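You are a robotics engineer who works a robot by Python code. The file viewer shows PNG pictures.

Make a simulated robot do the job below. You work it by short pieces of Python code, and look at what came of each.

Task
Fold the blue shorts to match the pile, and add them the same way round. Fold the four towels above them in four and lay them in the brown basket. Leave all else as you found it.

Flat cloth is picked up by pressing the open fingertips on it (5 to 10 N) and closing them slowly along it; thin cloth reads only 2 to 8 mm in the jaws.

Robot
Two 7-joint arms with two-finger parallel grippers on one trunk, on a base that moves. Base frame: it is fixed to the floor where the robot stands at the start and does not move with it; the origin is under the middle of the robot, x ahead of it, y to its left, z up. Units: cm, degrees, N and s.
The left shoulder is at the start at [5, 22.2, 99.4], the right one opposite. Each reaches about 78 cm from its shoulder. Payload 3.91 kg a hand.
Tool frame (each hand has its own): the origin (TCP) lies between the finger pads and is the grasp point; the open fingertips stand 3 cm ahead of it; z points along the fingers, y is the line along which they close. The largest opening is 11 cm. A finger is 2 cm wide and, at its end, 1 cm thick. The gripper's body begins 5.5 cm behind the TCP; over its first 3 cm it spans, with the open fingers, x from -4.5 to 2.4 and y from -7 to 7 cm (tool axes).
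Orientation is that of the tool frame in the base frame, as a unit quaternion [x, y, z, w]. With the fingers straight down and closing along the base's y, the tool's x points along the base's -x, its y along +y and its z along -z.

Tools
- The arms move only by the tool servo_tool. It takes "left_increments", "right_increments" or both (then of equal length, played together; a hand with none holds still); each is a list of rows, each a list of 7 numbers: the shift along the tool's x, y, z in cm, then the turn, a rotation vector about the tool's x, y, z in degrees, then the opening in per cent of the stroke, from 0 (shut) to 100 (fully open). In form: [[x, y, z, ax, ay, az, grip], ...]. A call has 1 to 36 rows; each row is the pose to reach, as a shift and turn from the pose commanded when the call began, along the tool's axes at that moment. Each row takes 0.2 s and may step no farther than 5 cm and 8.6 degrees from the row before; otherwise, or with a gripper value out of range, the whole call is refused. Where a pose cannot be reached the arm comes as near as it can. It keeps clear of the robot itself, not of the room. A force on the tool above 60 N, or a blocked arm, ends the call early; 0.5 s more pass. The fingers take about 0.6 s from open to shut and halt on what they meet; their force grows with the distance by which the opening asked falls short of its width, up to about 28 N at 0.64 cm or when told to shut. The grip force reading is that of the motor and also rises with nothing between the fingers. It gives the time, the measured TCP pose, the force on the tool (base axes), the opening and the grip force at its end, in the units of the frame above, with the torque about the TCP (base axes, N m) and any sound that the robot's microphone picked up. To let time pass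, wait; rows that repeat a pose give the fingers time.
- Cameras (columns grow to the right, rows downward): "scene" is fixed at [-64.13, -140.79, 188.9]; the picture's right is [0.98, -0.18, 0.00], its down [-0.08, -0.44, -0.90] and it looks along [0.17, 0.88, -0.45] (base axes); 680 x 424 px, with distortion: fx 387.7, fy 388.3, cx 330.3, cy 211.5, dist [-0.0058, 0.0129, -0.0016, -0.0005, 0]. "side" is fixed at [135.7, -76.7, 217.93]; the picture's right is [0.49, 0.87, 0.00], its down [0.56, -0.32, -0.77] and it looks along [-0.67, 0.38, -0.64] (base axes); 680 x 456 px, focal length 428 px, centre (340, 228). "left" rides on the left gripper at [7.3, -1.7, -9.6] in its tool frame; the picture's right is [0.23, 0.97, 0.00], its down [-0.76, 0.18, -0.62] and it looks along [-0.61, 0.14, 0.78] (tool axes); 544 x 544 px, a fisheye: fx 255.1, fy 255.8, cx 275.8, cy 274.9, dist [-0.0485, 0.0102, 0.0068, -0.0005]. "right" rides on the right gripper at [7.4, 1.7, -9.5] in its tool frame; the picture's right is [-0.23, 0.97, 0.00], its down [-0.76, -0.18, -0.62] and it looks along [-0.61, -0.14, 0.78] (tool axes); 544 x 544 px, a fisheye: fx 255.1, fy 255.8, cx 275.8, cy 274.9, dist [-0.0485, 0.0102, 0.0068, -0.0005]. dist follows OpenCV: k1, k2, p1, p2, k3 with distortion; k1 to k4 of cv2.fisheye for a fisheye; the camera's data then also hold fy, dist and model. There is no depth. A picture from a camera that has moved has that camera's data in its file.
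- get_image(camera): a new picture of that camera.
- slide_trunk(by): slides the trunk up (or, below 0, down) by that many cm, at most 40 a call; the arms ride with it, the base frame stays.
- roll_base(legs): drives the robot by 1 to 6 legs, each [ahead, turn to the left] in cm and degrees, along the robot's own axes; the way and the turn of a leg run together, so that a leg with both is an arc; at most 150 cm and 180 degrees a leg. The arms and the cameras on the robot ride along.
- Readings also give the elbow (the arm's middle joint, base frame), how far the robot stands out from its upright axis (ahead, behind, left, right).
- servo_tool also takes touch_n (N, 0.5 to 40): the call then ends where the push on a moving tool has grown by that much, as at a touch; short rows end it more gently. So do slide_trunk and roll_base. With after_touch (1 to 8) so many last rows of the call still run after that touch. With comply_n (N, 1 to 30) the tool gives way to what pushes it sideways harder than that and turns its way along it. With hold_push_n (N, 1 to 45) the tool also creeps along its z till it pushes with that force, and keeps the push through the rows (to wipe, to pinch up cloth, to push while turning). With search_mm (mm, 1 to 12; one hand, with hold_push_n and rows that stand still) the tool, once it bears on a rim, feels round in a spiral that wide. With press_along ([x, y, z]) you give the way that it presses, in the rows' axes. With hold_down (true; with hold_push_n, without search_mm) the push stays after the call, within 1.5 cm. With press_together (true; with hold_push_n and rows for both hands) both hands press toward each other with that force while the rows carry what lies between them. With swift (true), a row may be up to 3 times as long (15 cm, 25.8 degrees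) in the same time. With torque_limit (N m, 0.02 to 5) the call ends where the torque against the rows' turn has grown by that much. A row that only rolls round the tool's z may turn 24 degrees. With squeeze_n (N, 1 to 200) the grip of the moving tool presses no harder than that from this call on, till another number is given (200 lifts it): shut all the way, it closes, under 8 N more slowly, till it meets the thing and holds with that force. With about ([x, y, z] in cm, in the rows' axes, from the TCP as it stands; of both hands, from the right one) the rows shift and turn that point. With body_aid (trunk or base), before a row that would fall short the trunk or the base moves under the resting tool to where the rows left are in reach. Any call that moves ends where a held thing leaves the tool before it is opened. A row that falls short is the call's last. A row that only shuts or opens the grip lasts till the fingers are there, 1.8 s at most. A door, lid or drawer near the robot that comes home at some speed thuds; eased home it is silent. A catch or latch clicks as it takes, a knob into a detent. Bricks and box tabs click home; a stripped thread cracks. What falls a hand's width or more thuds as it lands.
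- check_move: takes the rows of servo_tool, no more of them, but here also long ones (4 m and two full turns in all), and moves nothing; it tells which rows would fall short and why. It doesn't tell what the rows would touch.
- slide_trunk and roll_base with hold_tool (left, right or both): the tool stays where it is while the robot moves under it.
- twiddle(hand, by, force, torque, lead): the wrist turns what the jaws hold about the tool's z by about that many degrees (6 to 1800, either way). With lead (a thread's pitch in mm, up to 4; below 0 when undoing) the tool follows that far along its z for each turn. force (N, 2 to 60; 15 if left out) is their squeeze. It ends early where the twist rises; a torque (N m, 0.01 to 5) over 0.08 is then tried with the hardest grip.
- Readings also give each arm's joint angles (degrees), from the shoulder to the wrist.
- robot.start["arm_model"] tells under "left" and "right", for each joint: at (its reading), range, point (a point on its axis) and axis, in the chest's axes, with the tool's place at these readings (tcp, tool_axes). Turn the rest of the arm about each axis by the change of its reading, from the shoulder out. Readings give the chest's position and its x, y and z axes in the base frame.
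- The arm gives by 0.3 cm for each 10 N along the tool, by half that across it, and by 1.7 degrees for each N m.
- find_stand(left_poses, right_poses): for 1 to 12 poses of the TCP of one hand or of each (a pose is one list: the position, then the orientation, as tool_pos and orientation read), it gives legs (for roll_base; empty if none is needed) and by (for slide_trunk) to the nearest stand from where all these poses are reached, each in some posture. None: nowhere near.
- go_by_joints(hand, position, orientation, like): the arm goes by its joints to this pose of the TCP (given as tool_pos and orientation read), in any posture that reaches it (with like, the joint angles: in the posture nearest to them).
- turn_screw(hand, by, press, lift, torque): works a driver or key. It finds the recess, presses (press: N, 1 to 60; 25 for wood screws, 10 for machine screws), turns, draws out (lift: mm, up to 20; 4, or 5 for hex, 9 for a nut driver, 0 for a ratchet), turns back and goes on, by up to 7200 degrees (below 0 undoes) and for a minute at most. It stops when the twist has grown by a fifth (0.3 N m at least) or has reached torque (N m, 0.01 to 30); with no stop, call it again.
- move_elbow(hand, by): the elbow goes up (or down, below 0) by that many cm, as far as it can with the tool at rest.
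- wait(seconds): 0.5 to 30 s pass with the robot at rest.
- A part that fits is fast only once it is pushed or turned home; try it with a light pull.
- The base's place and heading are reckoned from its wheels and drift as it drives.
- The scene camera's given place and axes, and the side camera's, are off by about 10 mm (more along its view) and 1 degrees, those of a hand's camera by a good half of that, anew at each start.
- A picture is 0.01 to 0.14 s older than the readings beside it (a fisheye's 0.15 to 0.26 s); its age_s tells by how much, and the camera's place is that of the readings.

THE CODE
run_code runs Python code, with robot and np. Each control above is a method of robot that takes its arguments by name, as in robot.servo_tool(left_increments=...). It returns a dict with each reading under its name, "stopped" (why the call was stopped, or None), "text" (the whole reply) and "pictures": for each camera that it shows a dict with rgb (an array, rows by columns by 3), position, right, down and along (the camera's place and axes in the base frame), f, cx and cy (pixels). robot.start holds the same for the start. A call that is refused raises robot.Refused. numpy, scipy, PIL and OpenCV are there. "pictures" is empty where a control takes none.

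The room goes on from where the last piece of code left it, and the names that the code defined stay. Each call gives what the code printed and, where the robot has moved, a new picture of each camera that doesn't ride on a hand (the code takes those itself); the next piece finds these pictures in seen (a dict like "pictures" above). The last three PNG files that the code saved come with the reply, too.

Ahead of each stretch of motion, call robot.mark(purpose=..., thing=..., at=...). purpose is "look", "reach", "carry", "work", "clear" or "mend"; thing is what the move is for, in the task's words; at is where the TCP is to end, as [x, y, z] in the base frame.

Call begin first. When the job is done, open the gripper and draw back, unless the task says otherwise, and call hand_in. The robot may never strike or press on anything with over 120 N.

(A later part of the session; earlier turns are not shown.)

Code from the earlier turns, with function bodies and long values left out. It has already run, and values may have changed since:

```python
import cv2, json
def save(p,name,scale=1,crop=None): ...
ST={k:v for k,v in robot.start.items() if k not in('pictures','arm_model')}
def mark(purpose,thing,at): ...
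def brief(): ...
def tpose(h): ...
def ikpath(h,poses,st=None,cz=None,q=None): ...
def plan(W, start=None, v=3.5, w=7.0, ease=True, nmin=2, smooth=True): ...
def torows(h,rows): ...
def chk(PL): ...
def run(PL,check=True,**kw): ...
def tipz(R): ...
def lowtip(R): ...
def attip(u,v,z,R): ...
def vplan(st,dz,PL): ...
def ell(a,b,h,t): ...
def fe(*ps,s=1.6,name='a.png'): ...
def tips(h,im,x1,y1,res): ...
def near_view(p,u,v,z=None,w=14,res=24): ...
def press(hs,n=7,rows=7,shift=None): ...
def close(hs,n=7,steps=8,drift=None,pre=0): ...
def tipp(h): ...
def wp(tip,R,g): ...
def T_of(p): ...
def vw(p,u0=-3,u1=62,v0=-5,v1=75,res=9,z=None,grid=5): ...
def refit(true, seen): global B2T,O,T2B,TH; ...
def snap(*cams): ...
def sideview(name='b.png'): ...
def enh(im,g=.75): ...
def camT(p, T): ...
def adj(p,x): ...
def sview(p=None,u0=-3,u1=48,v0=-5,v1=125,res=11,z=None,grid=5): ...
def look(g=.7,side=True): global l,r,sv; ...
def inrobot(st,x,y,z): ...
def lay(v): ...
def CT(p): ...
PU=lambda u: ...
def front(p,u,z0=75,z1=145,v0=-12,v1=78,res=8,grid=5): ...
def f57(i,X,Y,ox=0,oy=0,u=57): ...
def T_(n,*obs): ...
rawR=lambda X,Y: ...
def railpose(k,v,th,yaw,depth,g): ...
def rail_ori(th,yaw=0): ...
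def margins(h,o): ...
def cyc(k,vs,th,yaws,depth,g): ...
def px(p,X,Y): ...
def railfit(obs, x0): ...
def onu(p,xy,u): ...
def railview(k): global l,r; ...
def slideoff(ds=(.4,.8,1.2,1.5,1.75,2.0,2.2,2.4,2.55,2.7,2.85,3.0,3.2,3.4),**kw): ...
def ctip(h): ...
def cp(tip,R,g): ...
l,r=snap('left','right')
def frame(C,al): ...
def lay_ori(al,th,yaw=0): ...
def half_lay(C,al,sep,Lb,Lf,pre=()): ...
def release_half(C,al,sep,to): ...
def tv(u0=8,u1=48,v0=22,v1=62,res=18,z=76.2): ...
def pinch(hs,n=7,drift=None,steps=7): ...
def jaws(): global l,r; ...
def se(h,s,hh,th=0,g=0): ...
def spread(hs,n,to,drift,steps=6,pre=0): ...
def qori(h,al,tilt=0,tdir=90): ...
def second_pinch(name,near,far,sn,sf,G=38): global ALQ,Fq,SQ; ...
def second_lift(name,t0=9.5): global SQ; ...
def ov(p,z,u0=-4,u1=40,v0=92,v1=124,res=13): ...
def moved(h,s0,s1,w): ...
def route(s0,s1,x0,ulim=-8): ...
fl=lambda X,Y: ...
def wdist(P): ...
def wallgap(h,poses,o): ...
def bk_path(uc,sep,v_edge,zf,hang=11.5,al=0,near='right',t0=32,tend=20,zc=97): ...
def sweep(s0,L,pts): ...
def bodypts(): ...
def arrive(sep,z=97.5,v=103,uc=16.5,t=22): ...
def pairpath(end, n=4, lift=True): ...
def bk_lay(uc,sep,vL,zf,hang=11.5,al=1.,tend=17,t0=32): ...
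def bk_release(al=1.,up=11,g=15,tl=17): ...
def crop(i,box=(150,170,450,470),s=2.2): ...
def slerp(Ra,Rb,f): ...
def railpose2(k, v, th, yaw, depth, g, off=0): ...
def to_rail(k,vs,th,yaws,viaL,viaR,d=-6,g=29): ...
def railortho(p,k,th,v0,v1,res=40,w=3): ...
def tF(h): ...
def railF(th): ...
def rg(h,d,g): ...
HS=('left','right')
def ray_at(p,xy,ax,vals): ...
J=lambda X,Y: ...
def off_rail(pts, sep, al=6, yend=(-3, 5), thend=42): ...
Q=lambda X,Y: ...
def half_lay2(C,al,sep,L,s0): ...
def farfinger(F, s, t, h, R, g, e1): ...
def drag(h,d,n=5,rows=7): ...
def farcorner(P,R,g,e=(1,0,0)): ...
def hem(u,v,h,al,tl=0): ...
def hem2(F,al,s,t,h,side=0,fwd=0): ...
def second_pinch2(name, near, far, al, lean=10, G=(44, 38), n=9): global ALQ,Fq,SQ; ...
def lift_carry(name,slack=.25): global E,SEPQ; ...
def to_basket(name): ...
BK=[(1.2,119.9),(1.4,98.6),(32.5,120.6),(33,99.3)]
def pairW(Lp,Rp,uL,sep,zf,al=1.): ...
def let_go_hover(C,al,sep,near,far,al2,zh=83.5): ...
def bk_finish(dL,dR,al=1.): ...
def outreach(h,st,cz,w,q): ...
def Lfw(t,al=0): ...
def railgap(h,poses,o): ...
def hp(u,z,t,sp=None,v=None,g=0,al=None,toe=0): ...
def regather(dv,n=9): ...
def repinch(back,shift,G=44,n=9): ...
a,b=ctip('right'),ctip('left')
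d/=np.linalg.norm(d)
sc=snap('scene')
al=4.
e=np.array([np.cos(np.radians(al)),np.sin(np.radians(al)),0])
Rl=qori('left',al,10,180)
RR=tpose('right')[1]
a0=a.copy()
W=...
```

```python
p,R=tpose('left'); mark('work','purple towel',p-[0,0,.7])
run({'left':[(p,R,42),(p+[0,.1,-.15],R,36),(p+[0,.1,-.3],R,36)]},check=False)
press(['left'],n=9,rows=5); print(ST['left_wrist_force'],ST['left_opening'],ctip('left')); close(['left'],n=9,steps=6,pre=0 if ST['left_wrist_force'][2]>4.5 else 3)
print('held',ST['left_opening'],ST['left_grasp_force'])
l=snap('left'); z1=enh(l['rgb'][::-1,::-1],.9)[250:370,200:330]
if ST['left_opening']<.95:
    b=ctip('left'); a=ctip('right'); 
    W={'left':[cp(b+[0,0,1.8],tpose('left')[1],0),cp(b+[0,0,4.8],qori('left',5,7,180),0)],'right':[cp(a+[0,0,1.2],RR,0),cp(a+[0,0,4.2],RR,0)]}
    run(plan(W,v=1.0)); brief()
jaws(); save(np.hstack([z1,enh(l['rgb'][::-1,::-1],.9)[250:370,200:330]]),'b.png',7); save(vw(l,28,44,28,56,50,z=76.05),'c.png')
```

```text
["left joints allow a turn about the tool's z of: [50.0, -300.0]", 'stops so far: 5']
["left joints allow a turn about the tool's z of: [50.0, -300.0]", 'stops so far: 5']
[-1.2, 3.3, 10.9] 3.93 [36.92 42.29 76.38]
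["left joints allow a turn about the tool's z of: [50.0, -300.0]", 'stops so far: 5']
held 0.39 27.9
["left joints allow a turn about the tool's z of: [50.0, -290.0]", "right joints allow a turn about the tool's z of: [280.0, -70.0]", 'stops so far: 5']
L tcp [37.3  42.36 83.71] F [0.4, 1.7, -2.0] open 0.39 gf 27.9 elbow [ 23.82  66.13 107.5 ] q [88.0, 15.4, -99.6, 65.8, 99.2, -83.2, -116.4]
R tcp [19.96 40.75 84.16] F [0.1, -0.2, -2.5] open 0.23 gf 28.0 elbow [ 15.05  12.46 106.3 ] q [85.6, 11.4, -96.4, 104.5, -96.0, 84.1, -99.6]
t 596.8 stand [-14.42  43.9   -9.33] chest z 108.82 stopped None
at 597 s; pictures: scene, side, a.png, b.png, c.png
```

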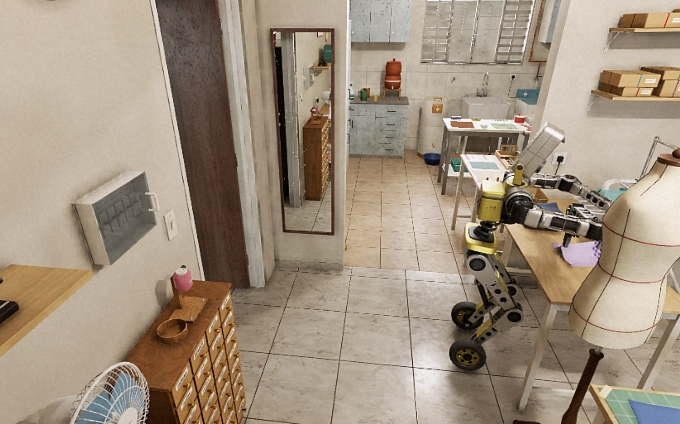

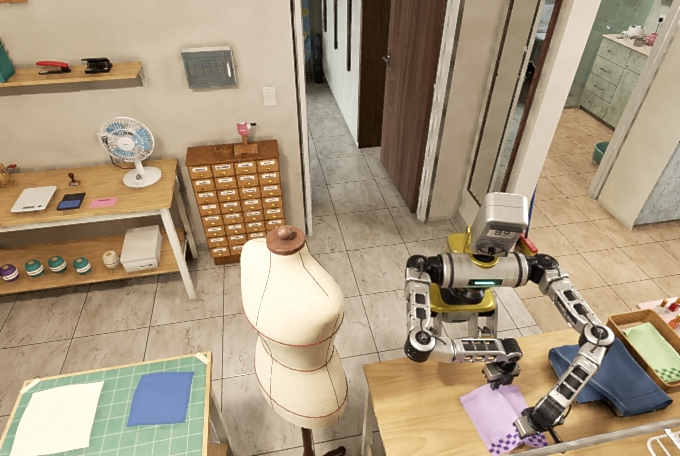

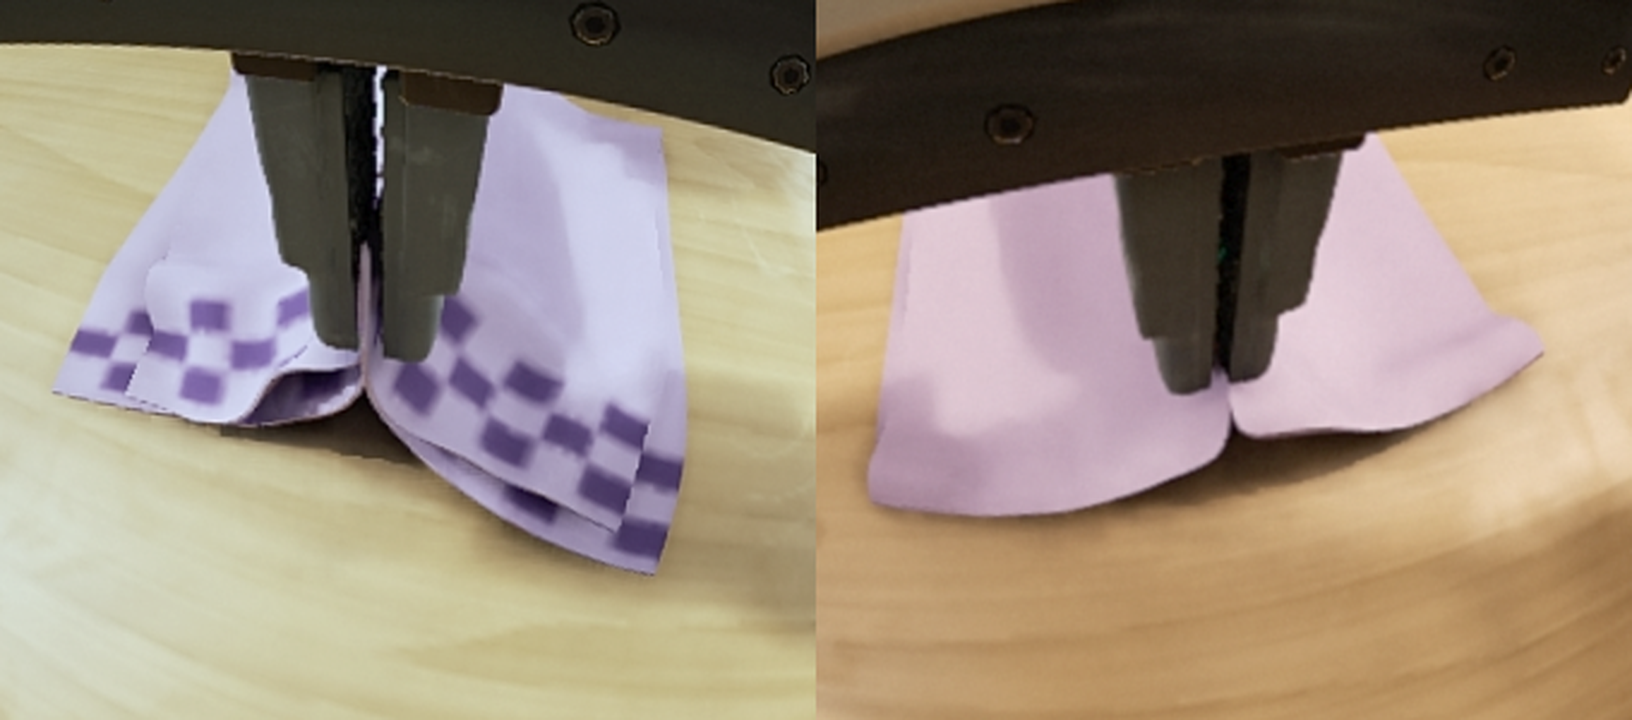

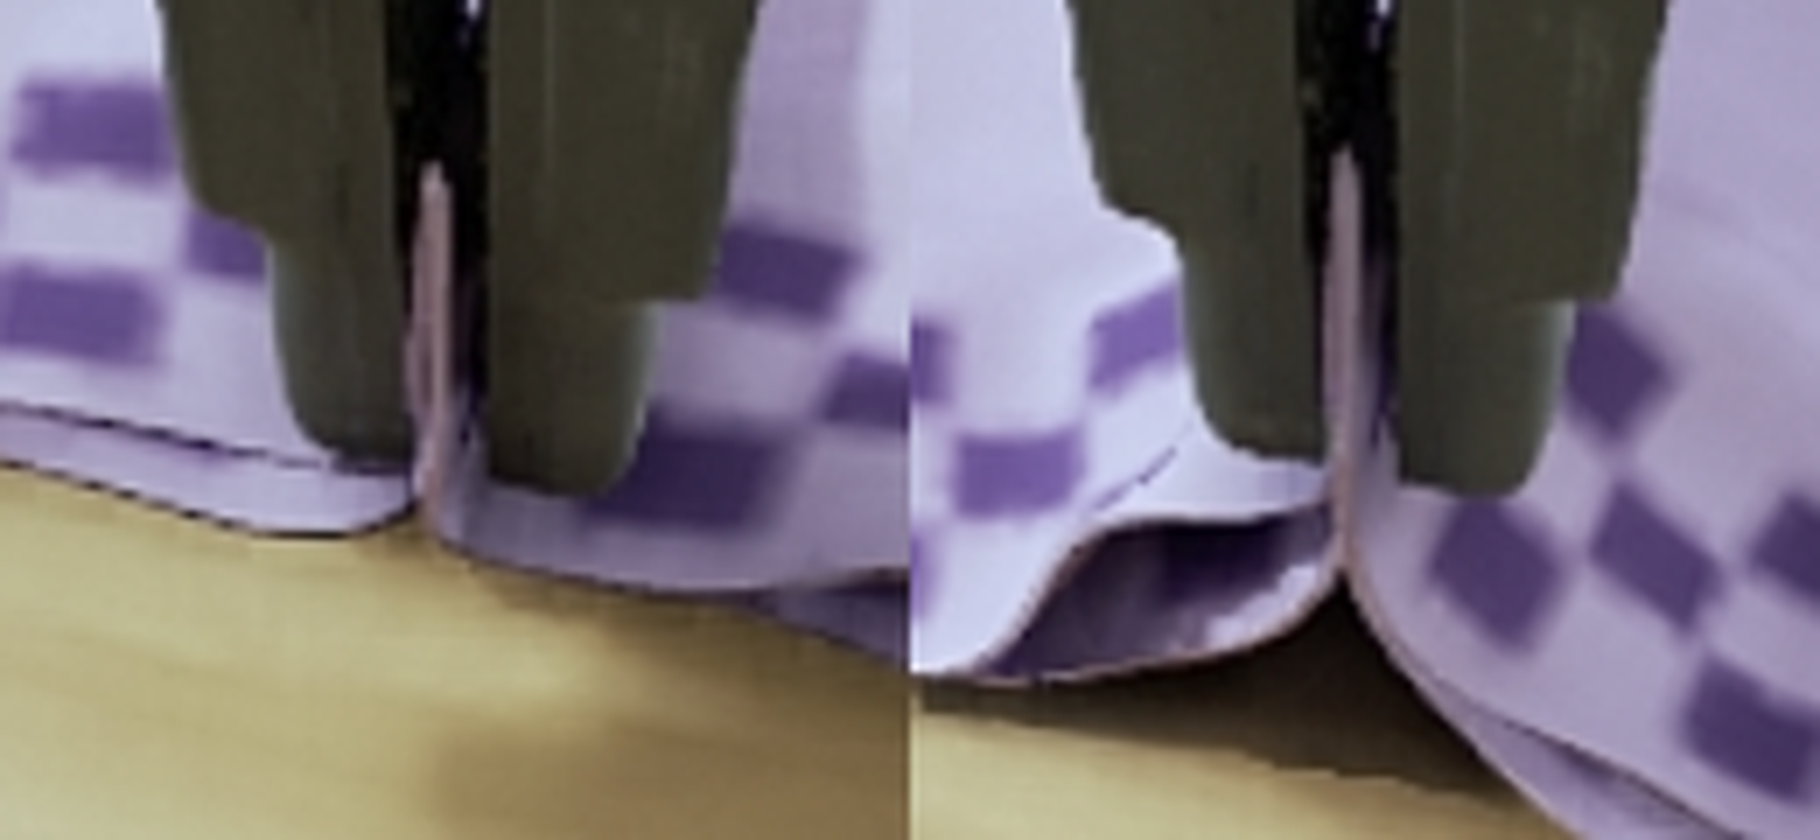

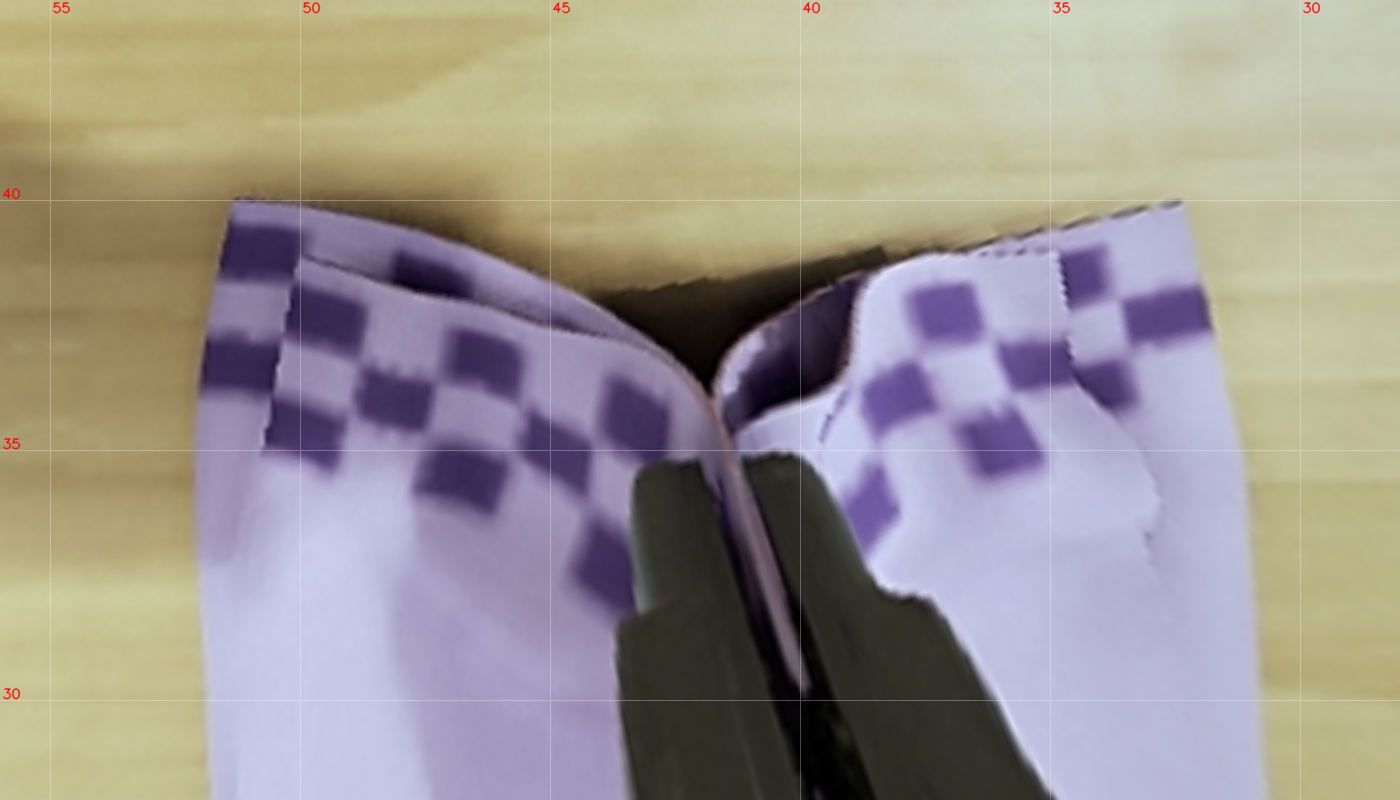

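```python
lift_carry('purple towel',slack=.35); look(side=False); print(SEPQ)
sc=snap('scene'); save(cv2.resize(enh(sc['rgb'],.9)[190:270,520:630],None,fx=9,fy=9,interpolation=cv2.INTER_CUBIC),'b.png')
```

```text
11 ok ['err 0.0 minmargin 11 (j6 @10) form 90.5', 'err 0.0 minmargin 26 (j2 @10) form 37.8']
["left joints allow a turn about the tool's z of: [30.0, -310.0]", "right joints allow a turn about the tool's z of: [230.0, -100.0]", 'stops so far: 5']
L tcp [ 36.61  44.47 100.73] F [1.1, 0.8, -0.3] open 0.39 gf 28.0 elbow [ 22.22  64.5  118.5 ] q [109.7, 11.7, -101.5, 75.0, 94.8, -104.0, -136.2]
R tcp [ 21.61  51.65 100.77] F [0.1, 0.9, -1.2] open 0.23 gf 28.0 elbow [ 15.98  17.02 112.8 ] q [96.6, 2.4, -78.3, 99.3, -90.5, 80.5, -65.7]
t 599.5 stand [-14.42  43.9   -9.33] chest z 108.93 stopped None
16.675566615977512
at 600 s; pictures: scene, side, a.png, b.png
```

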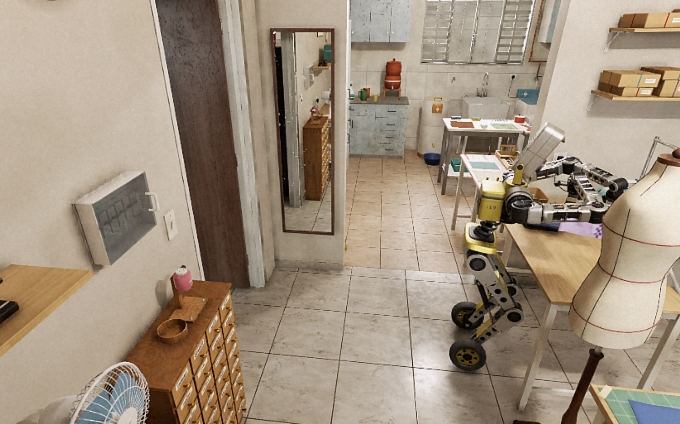

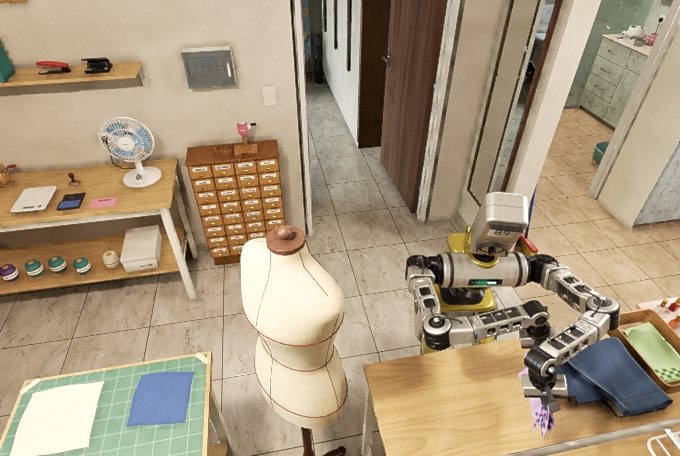

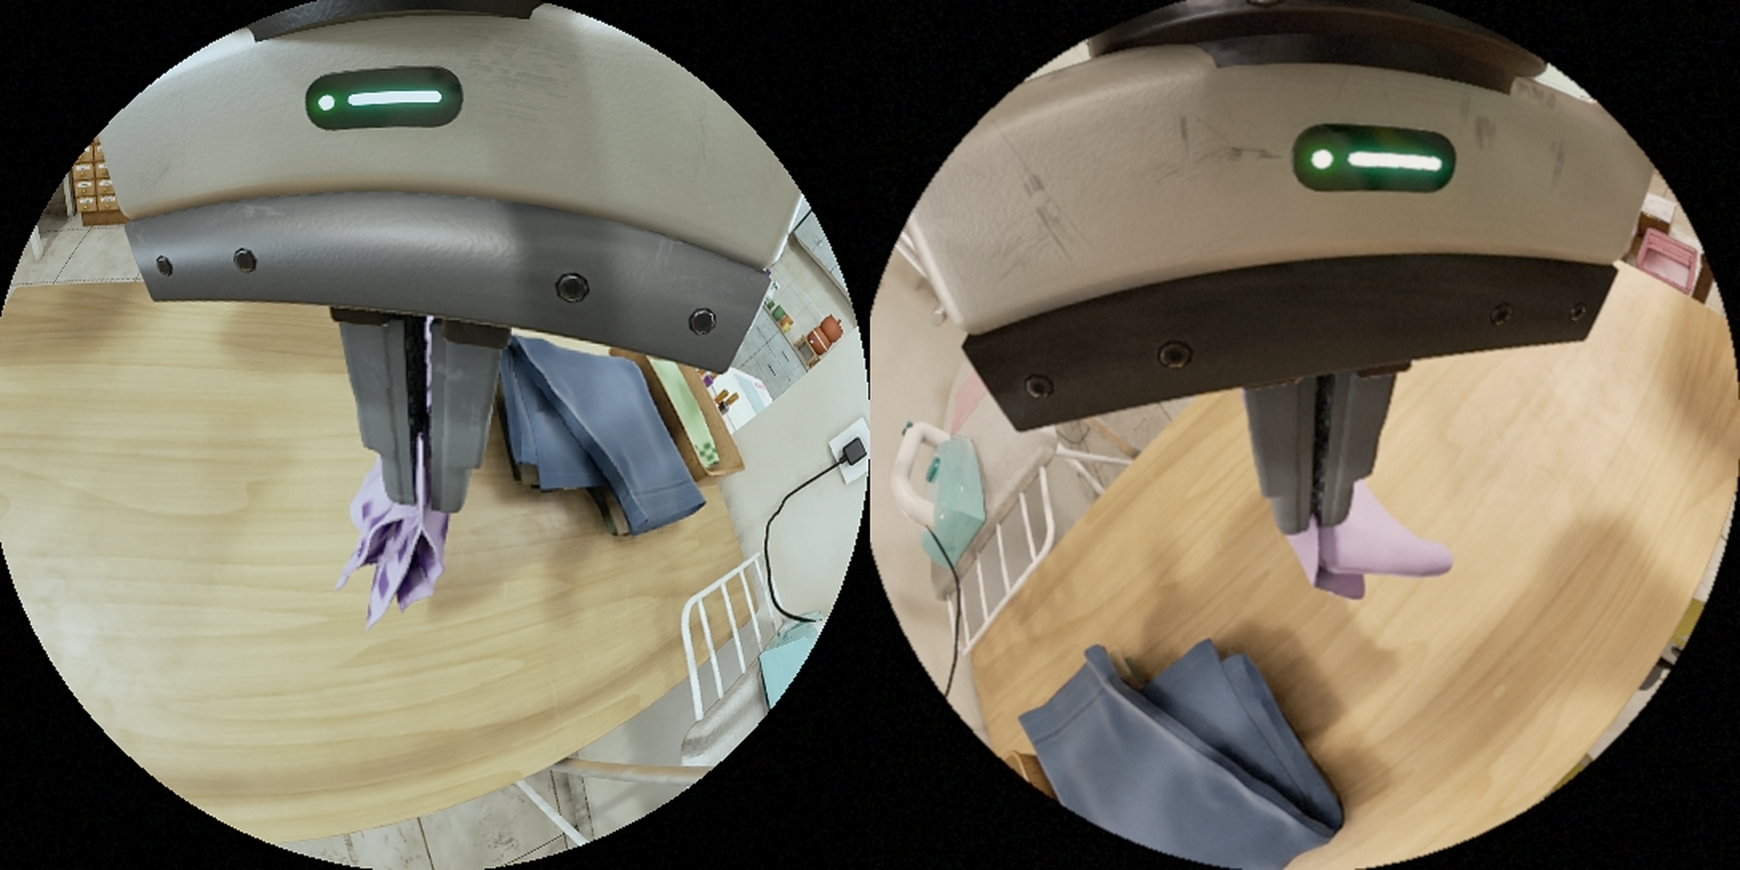

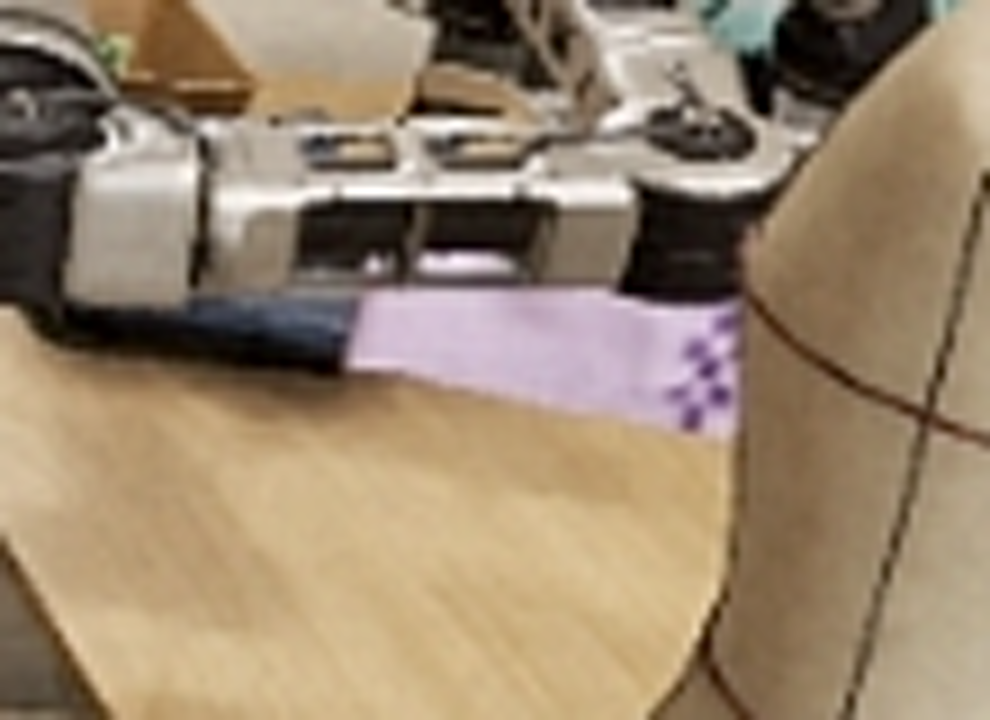

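```python
to_basket('purple towel')
```

```text
True 108 [[-17.1, -74.4], [-32.4, 36.7], [19.3, 63.0]] [[-25.4, 55.5, -83.7], [-38.6, 84.4, -47.0], [-21.0, 79.5, 16.0]]
[14.1  8.1]
None
L tcp [ 26.1  102.74 100.76] F [-0.1, 1.8, -0.6] open 0.39 gf 27.6 elbow [  4.43 114.5  118.4 ] q [109.5, 11.7, -101.2, 74.8, 94.7, -104.2, -136.2]
R tcp [  9.45 102.57 100.81] F [-0.6, 0.9, -0.6] open 0.21 gf 28.0 elbow [ 19.61  69.05 112.8 ] q [96.6, 2.5, -78.2, 99.3, -90.3, 80.7, -65.7]
t 608.5 stand [-19.81  79.78  16.47] chest z 108.93 stopped None
at 609 s; pictures: scene, side, a.png, b.png
```

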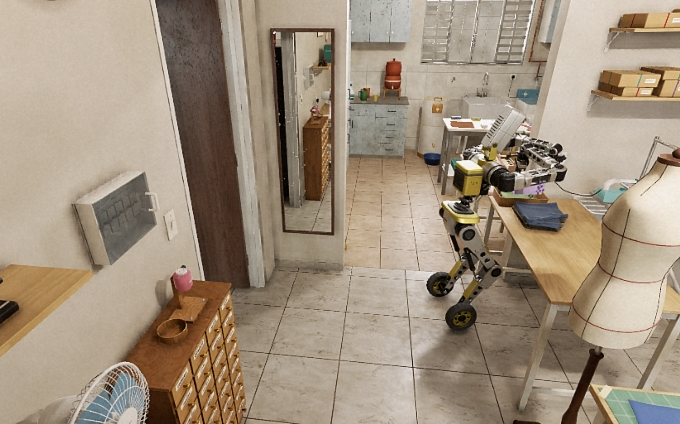

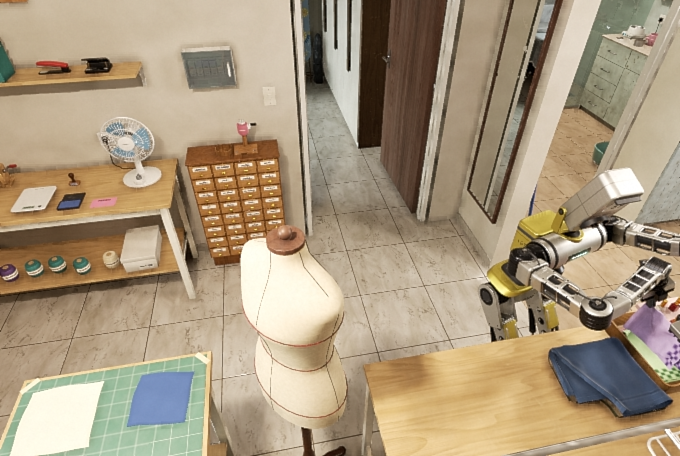

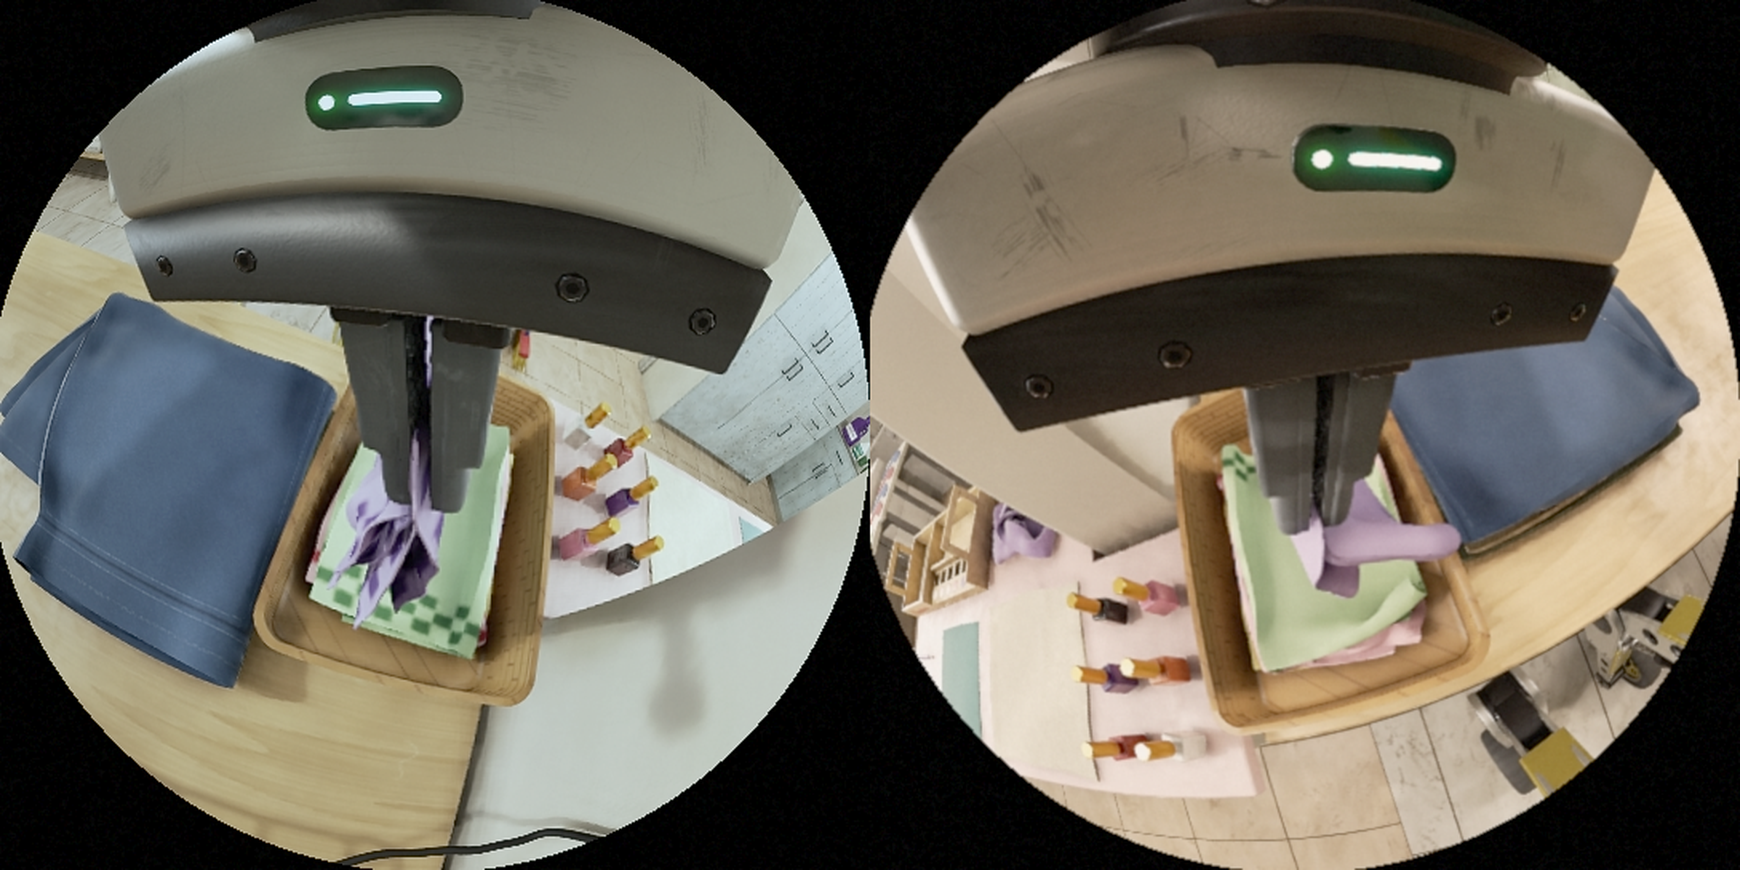

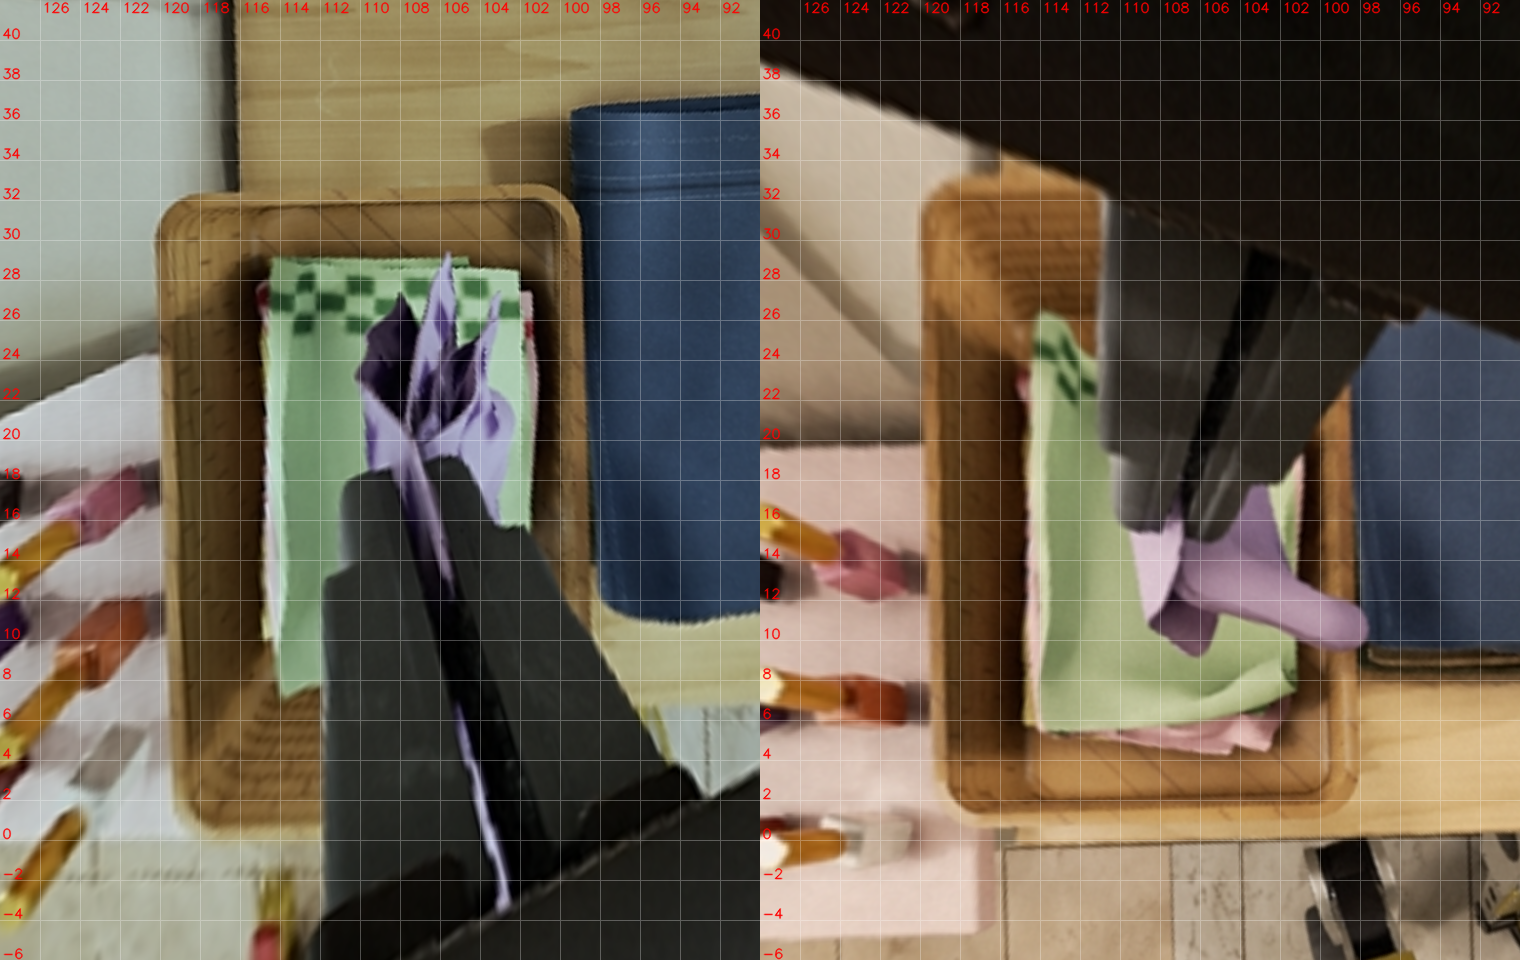

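```python
refit(BK,[(0.7,119.2),(1.3,98.0),(32.2,120.3),(32.9,99.0)])
Lp=[(100,17,16),(96,15.5,13),(95.3,13.7,12),(97.6,12.3,12),(101.5,10.6,12),(105.5,7.8,12),(109,4.6,12),(111.8,1.9,13)]
Rp=[(100,17.6,16),(96,16.5,13),(95.3,14.8,12),(97.6,13.4,12),(101.8,11.6,12),(106.3,8.6,13),(110.3,5,15),(113.8,2.0,15)]
ZF=79.1; W=pairW(Lp,Rp,25.7,SEPQ,ZF); PL=plan(W,v=1.9,w=6); c=chk(PL); o={h:ikpath(h,PL[h]) for h in PL}
wg=[wallgap(h,PL[h],o[h]) for h in PL]; print(len(PL['left']),c[:300],[margins(h,o[h]) for h in PL],wg)
if c=='ok' and min(wg)>1:
    mark('carry','purple towel',W['left'][-1][0]); run(PL); brief(); look(side=False)
    save(np.hstack([ov(l,79.8,-2,36,94,124,24),ov(r,79.8,-2,36,94,124,24)]),'b.png')
```

```text
dTH 0.687016718039499 res 0.1321717648990557
19 ok ['err 0.0 minmargin 12 (j6 @0) form 137.4', 'err 0.0 minmargin 3 (j2 @18) form 89.9'] [np.float64(4.00461204526922), np.float64(9.54499006795242)]
["left joints allow a turn about the tool's z of: [20.0, -320.0]", "right joints allow a turn about the tool's z of: [250.0, -100.0]", 'stops so far: 5']
L tcp [ 25.62 111.37  83.9 ] F [-0.8, -0.5, -1.2] open 0.39 gf 28.0 elbow [  2.02 122.46 109.6 ] q [92.4, 27.3, -106.3, 81.5, 83.5, -82.7, -143.6]
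R tcp [  9.09 112.91  83.99] F [0.1, -1.0, -0.2] open 0.21 gf 27.9 elbow [ 13.76  79.64 104.9 ] q [81.7, -19.9, -94.7, 67.5, -100.9, 71.0, -72.2]
t 614.3 stand [-19.91  80.7   15.79] chest z 109.01 stopped None
at 614 s; pictures: scene, side, a.png, b.png
```

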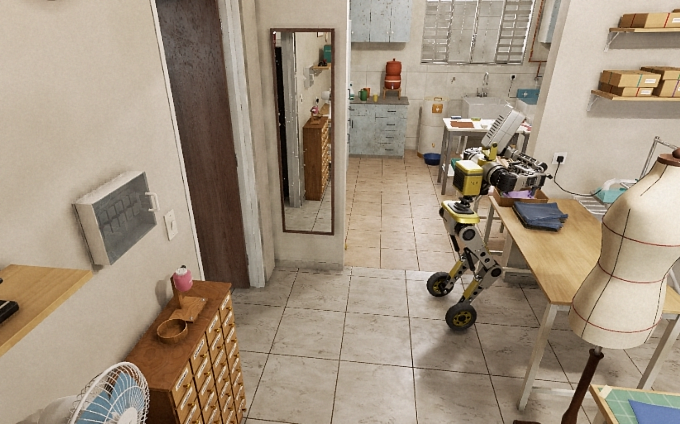

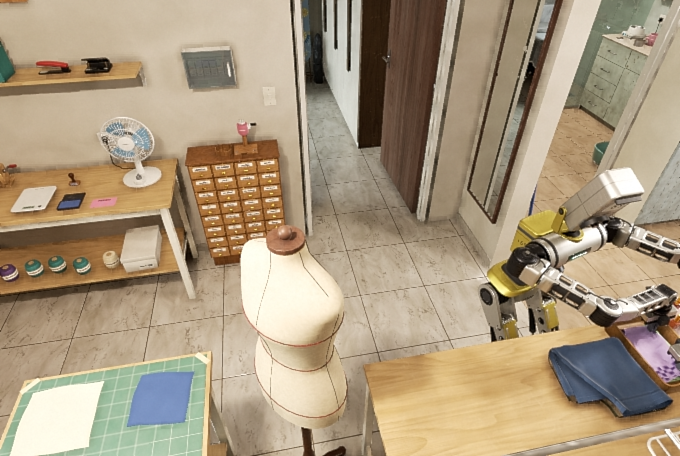

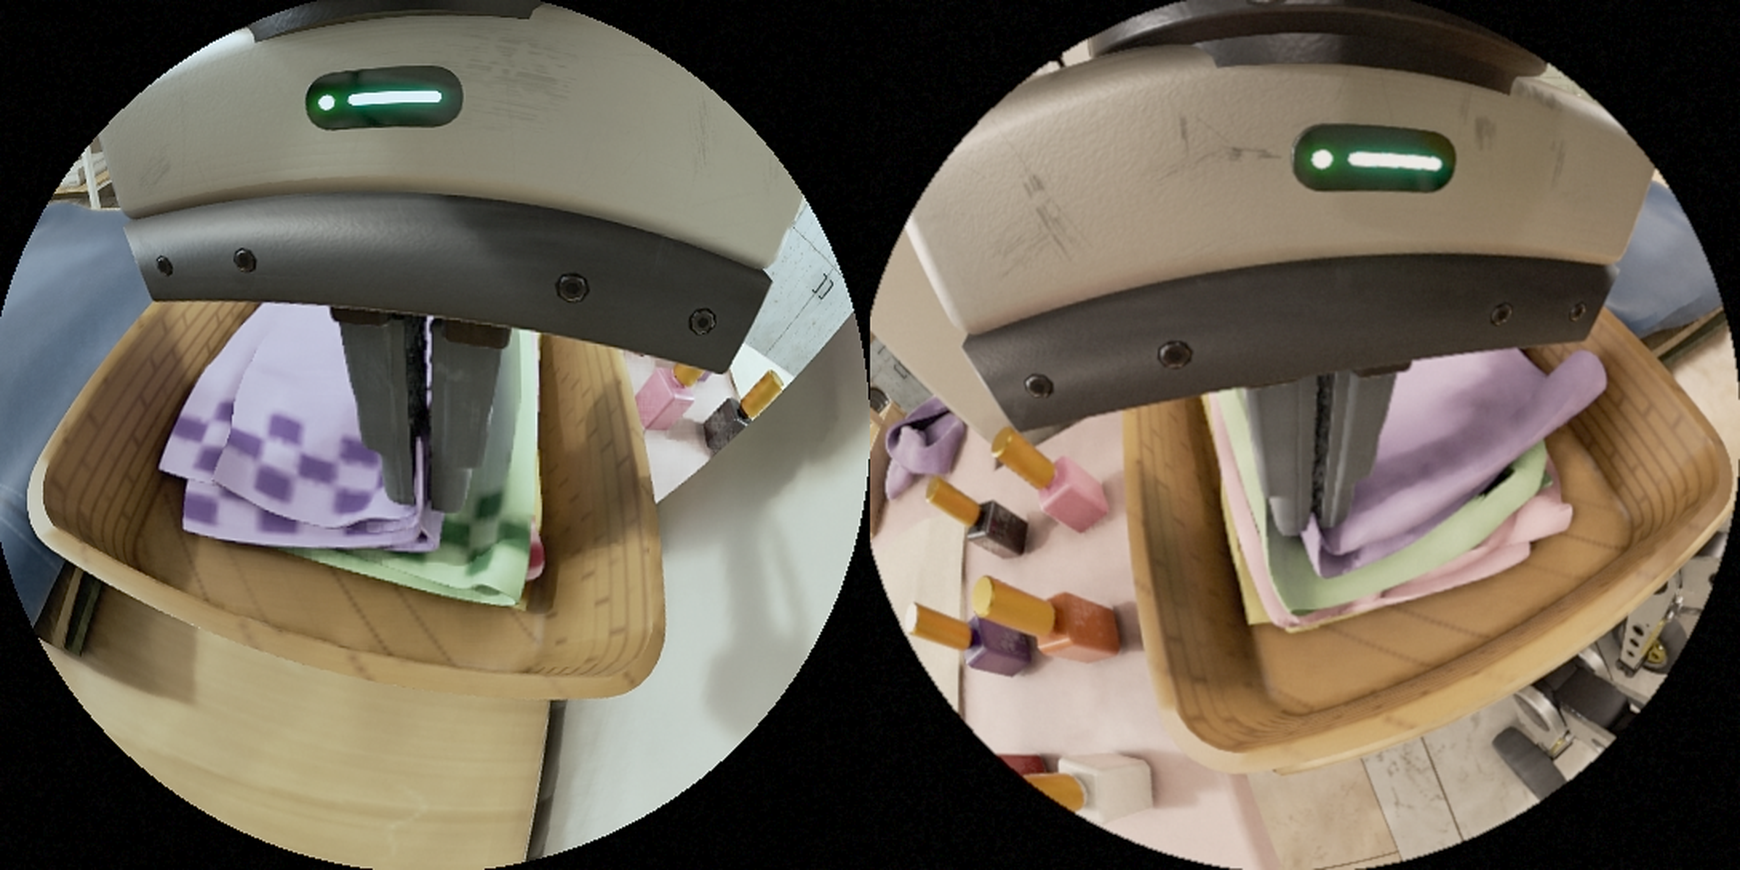

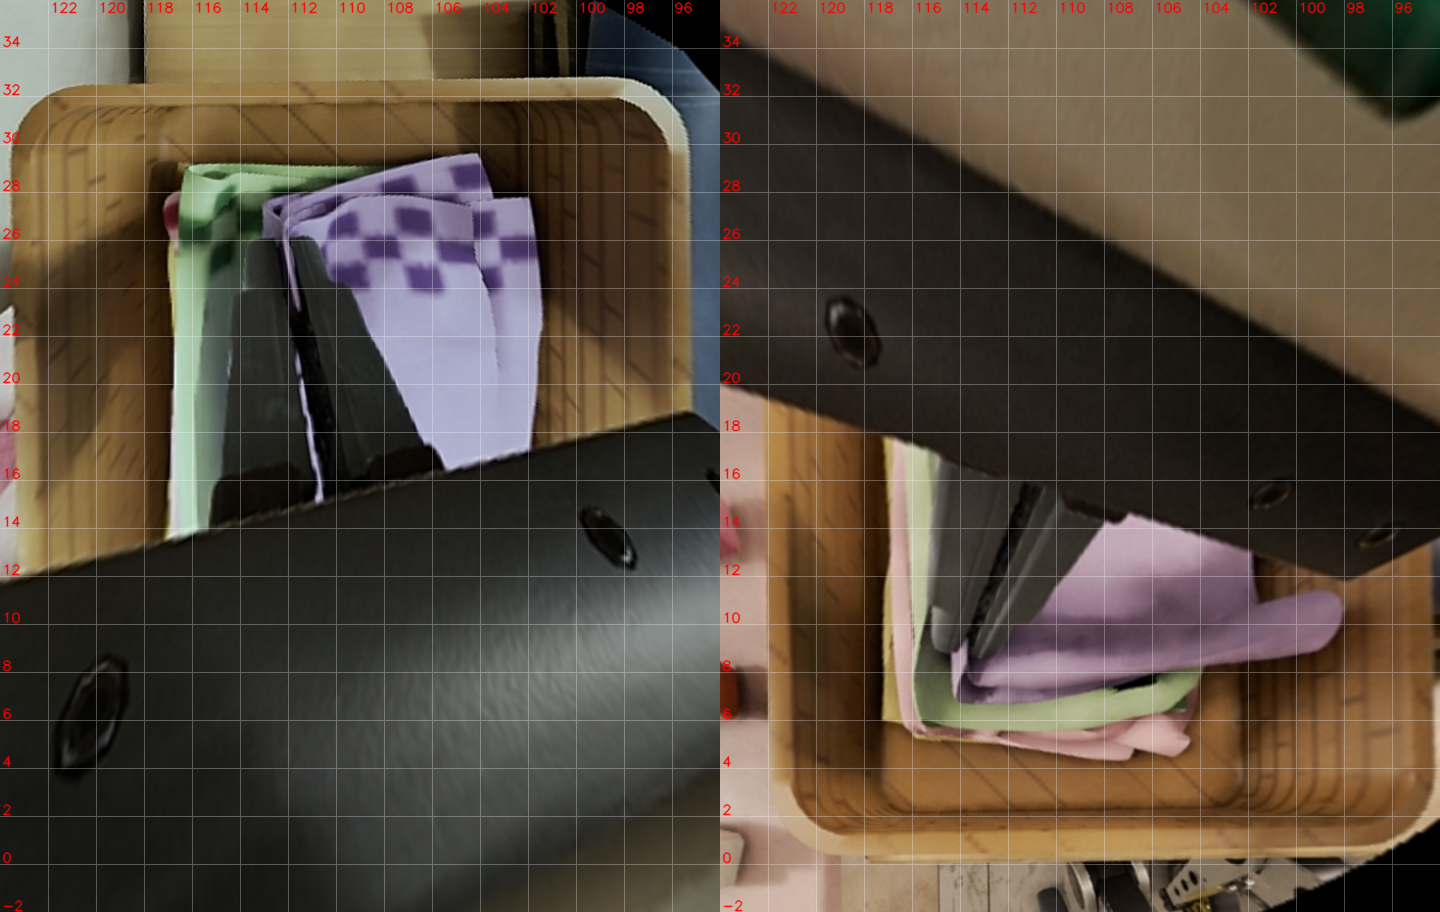

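```python
cl,cr=ctip('left'),ctip('right'); al=-2.
def pL(d,h,t,g): return cp(cl+[0,d,h],qori('left',al,t),g)
def pR(d,h,t,g): return cp(cr+[0,d,h],qori('right',al,t),g)
Pa=plan({'left':[pL(.4,-.2,14,0)],'right':[pR(.7,-.2,18,0)]},v=.8,ease=False,nmin=2)
Pb=plan({'left':[pL(.6,-.1,14,12),pL(1.8,.3,16,12),pL(3.2,1.2,19,12)],'right':[pR(.9,-.1,19,14),pR(1.5,.5,21,14),pR(1.9,1.2,23,14)]},start={h:Pa[h][-1] for h in HS},v=.6,ease=False,nmin=6)
Pc=plan({'left':[pL(3.0,4.5,19,14),cp((25.7,107,90),qori('left',0,14),25)],'right':[pR(1.2,4.5,21,16),cp((9,107,90),qori('right',0,14),25)]},start={h:Pb[h][-1] for h in HS},v=2.5)
PL={h:Pa[h]+Pb[h]+Pc[h] for h in HS}; c=chk(PL); o={h:ikpath(h,PL[h]) for h in PL}; wg=[wallgap(h,PL[h],o[h]) for h in PL]; print(len(PL['left']),c[:300],[margins(h,o[h]) for h in PL],wg)
if c=='ok' and min(wg)>.8:
    mark('clear','purple towel',PL['left'][-1][0]); run(PL); look(side=False)
    save(np.hstack([ov(l,80.2,-2,36,94,124,24),ov(r,80.2,-2,36,94,124,24)]),'b.png')
```

```text
14 ok ['err 0.0 minmargin 21 (j6 @13) form 144.9', 'err 0.0 minmargin 3 (j2 @0) form 99.5'] [np.float64(1.7934705931854467), np.float64(9.527379611857894)]
["left joints allow a turn about the tool's z of: [30.0, -310.0]", "right joints allow a turn about the tool's z of: [240.0, -100.0]", 'stops so far: 5']
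at 617 s; pictures: scene, side, a.png, b.png
```

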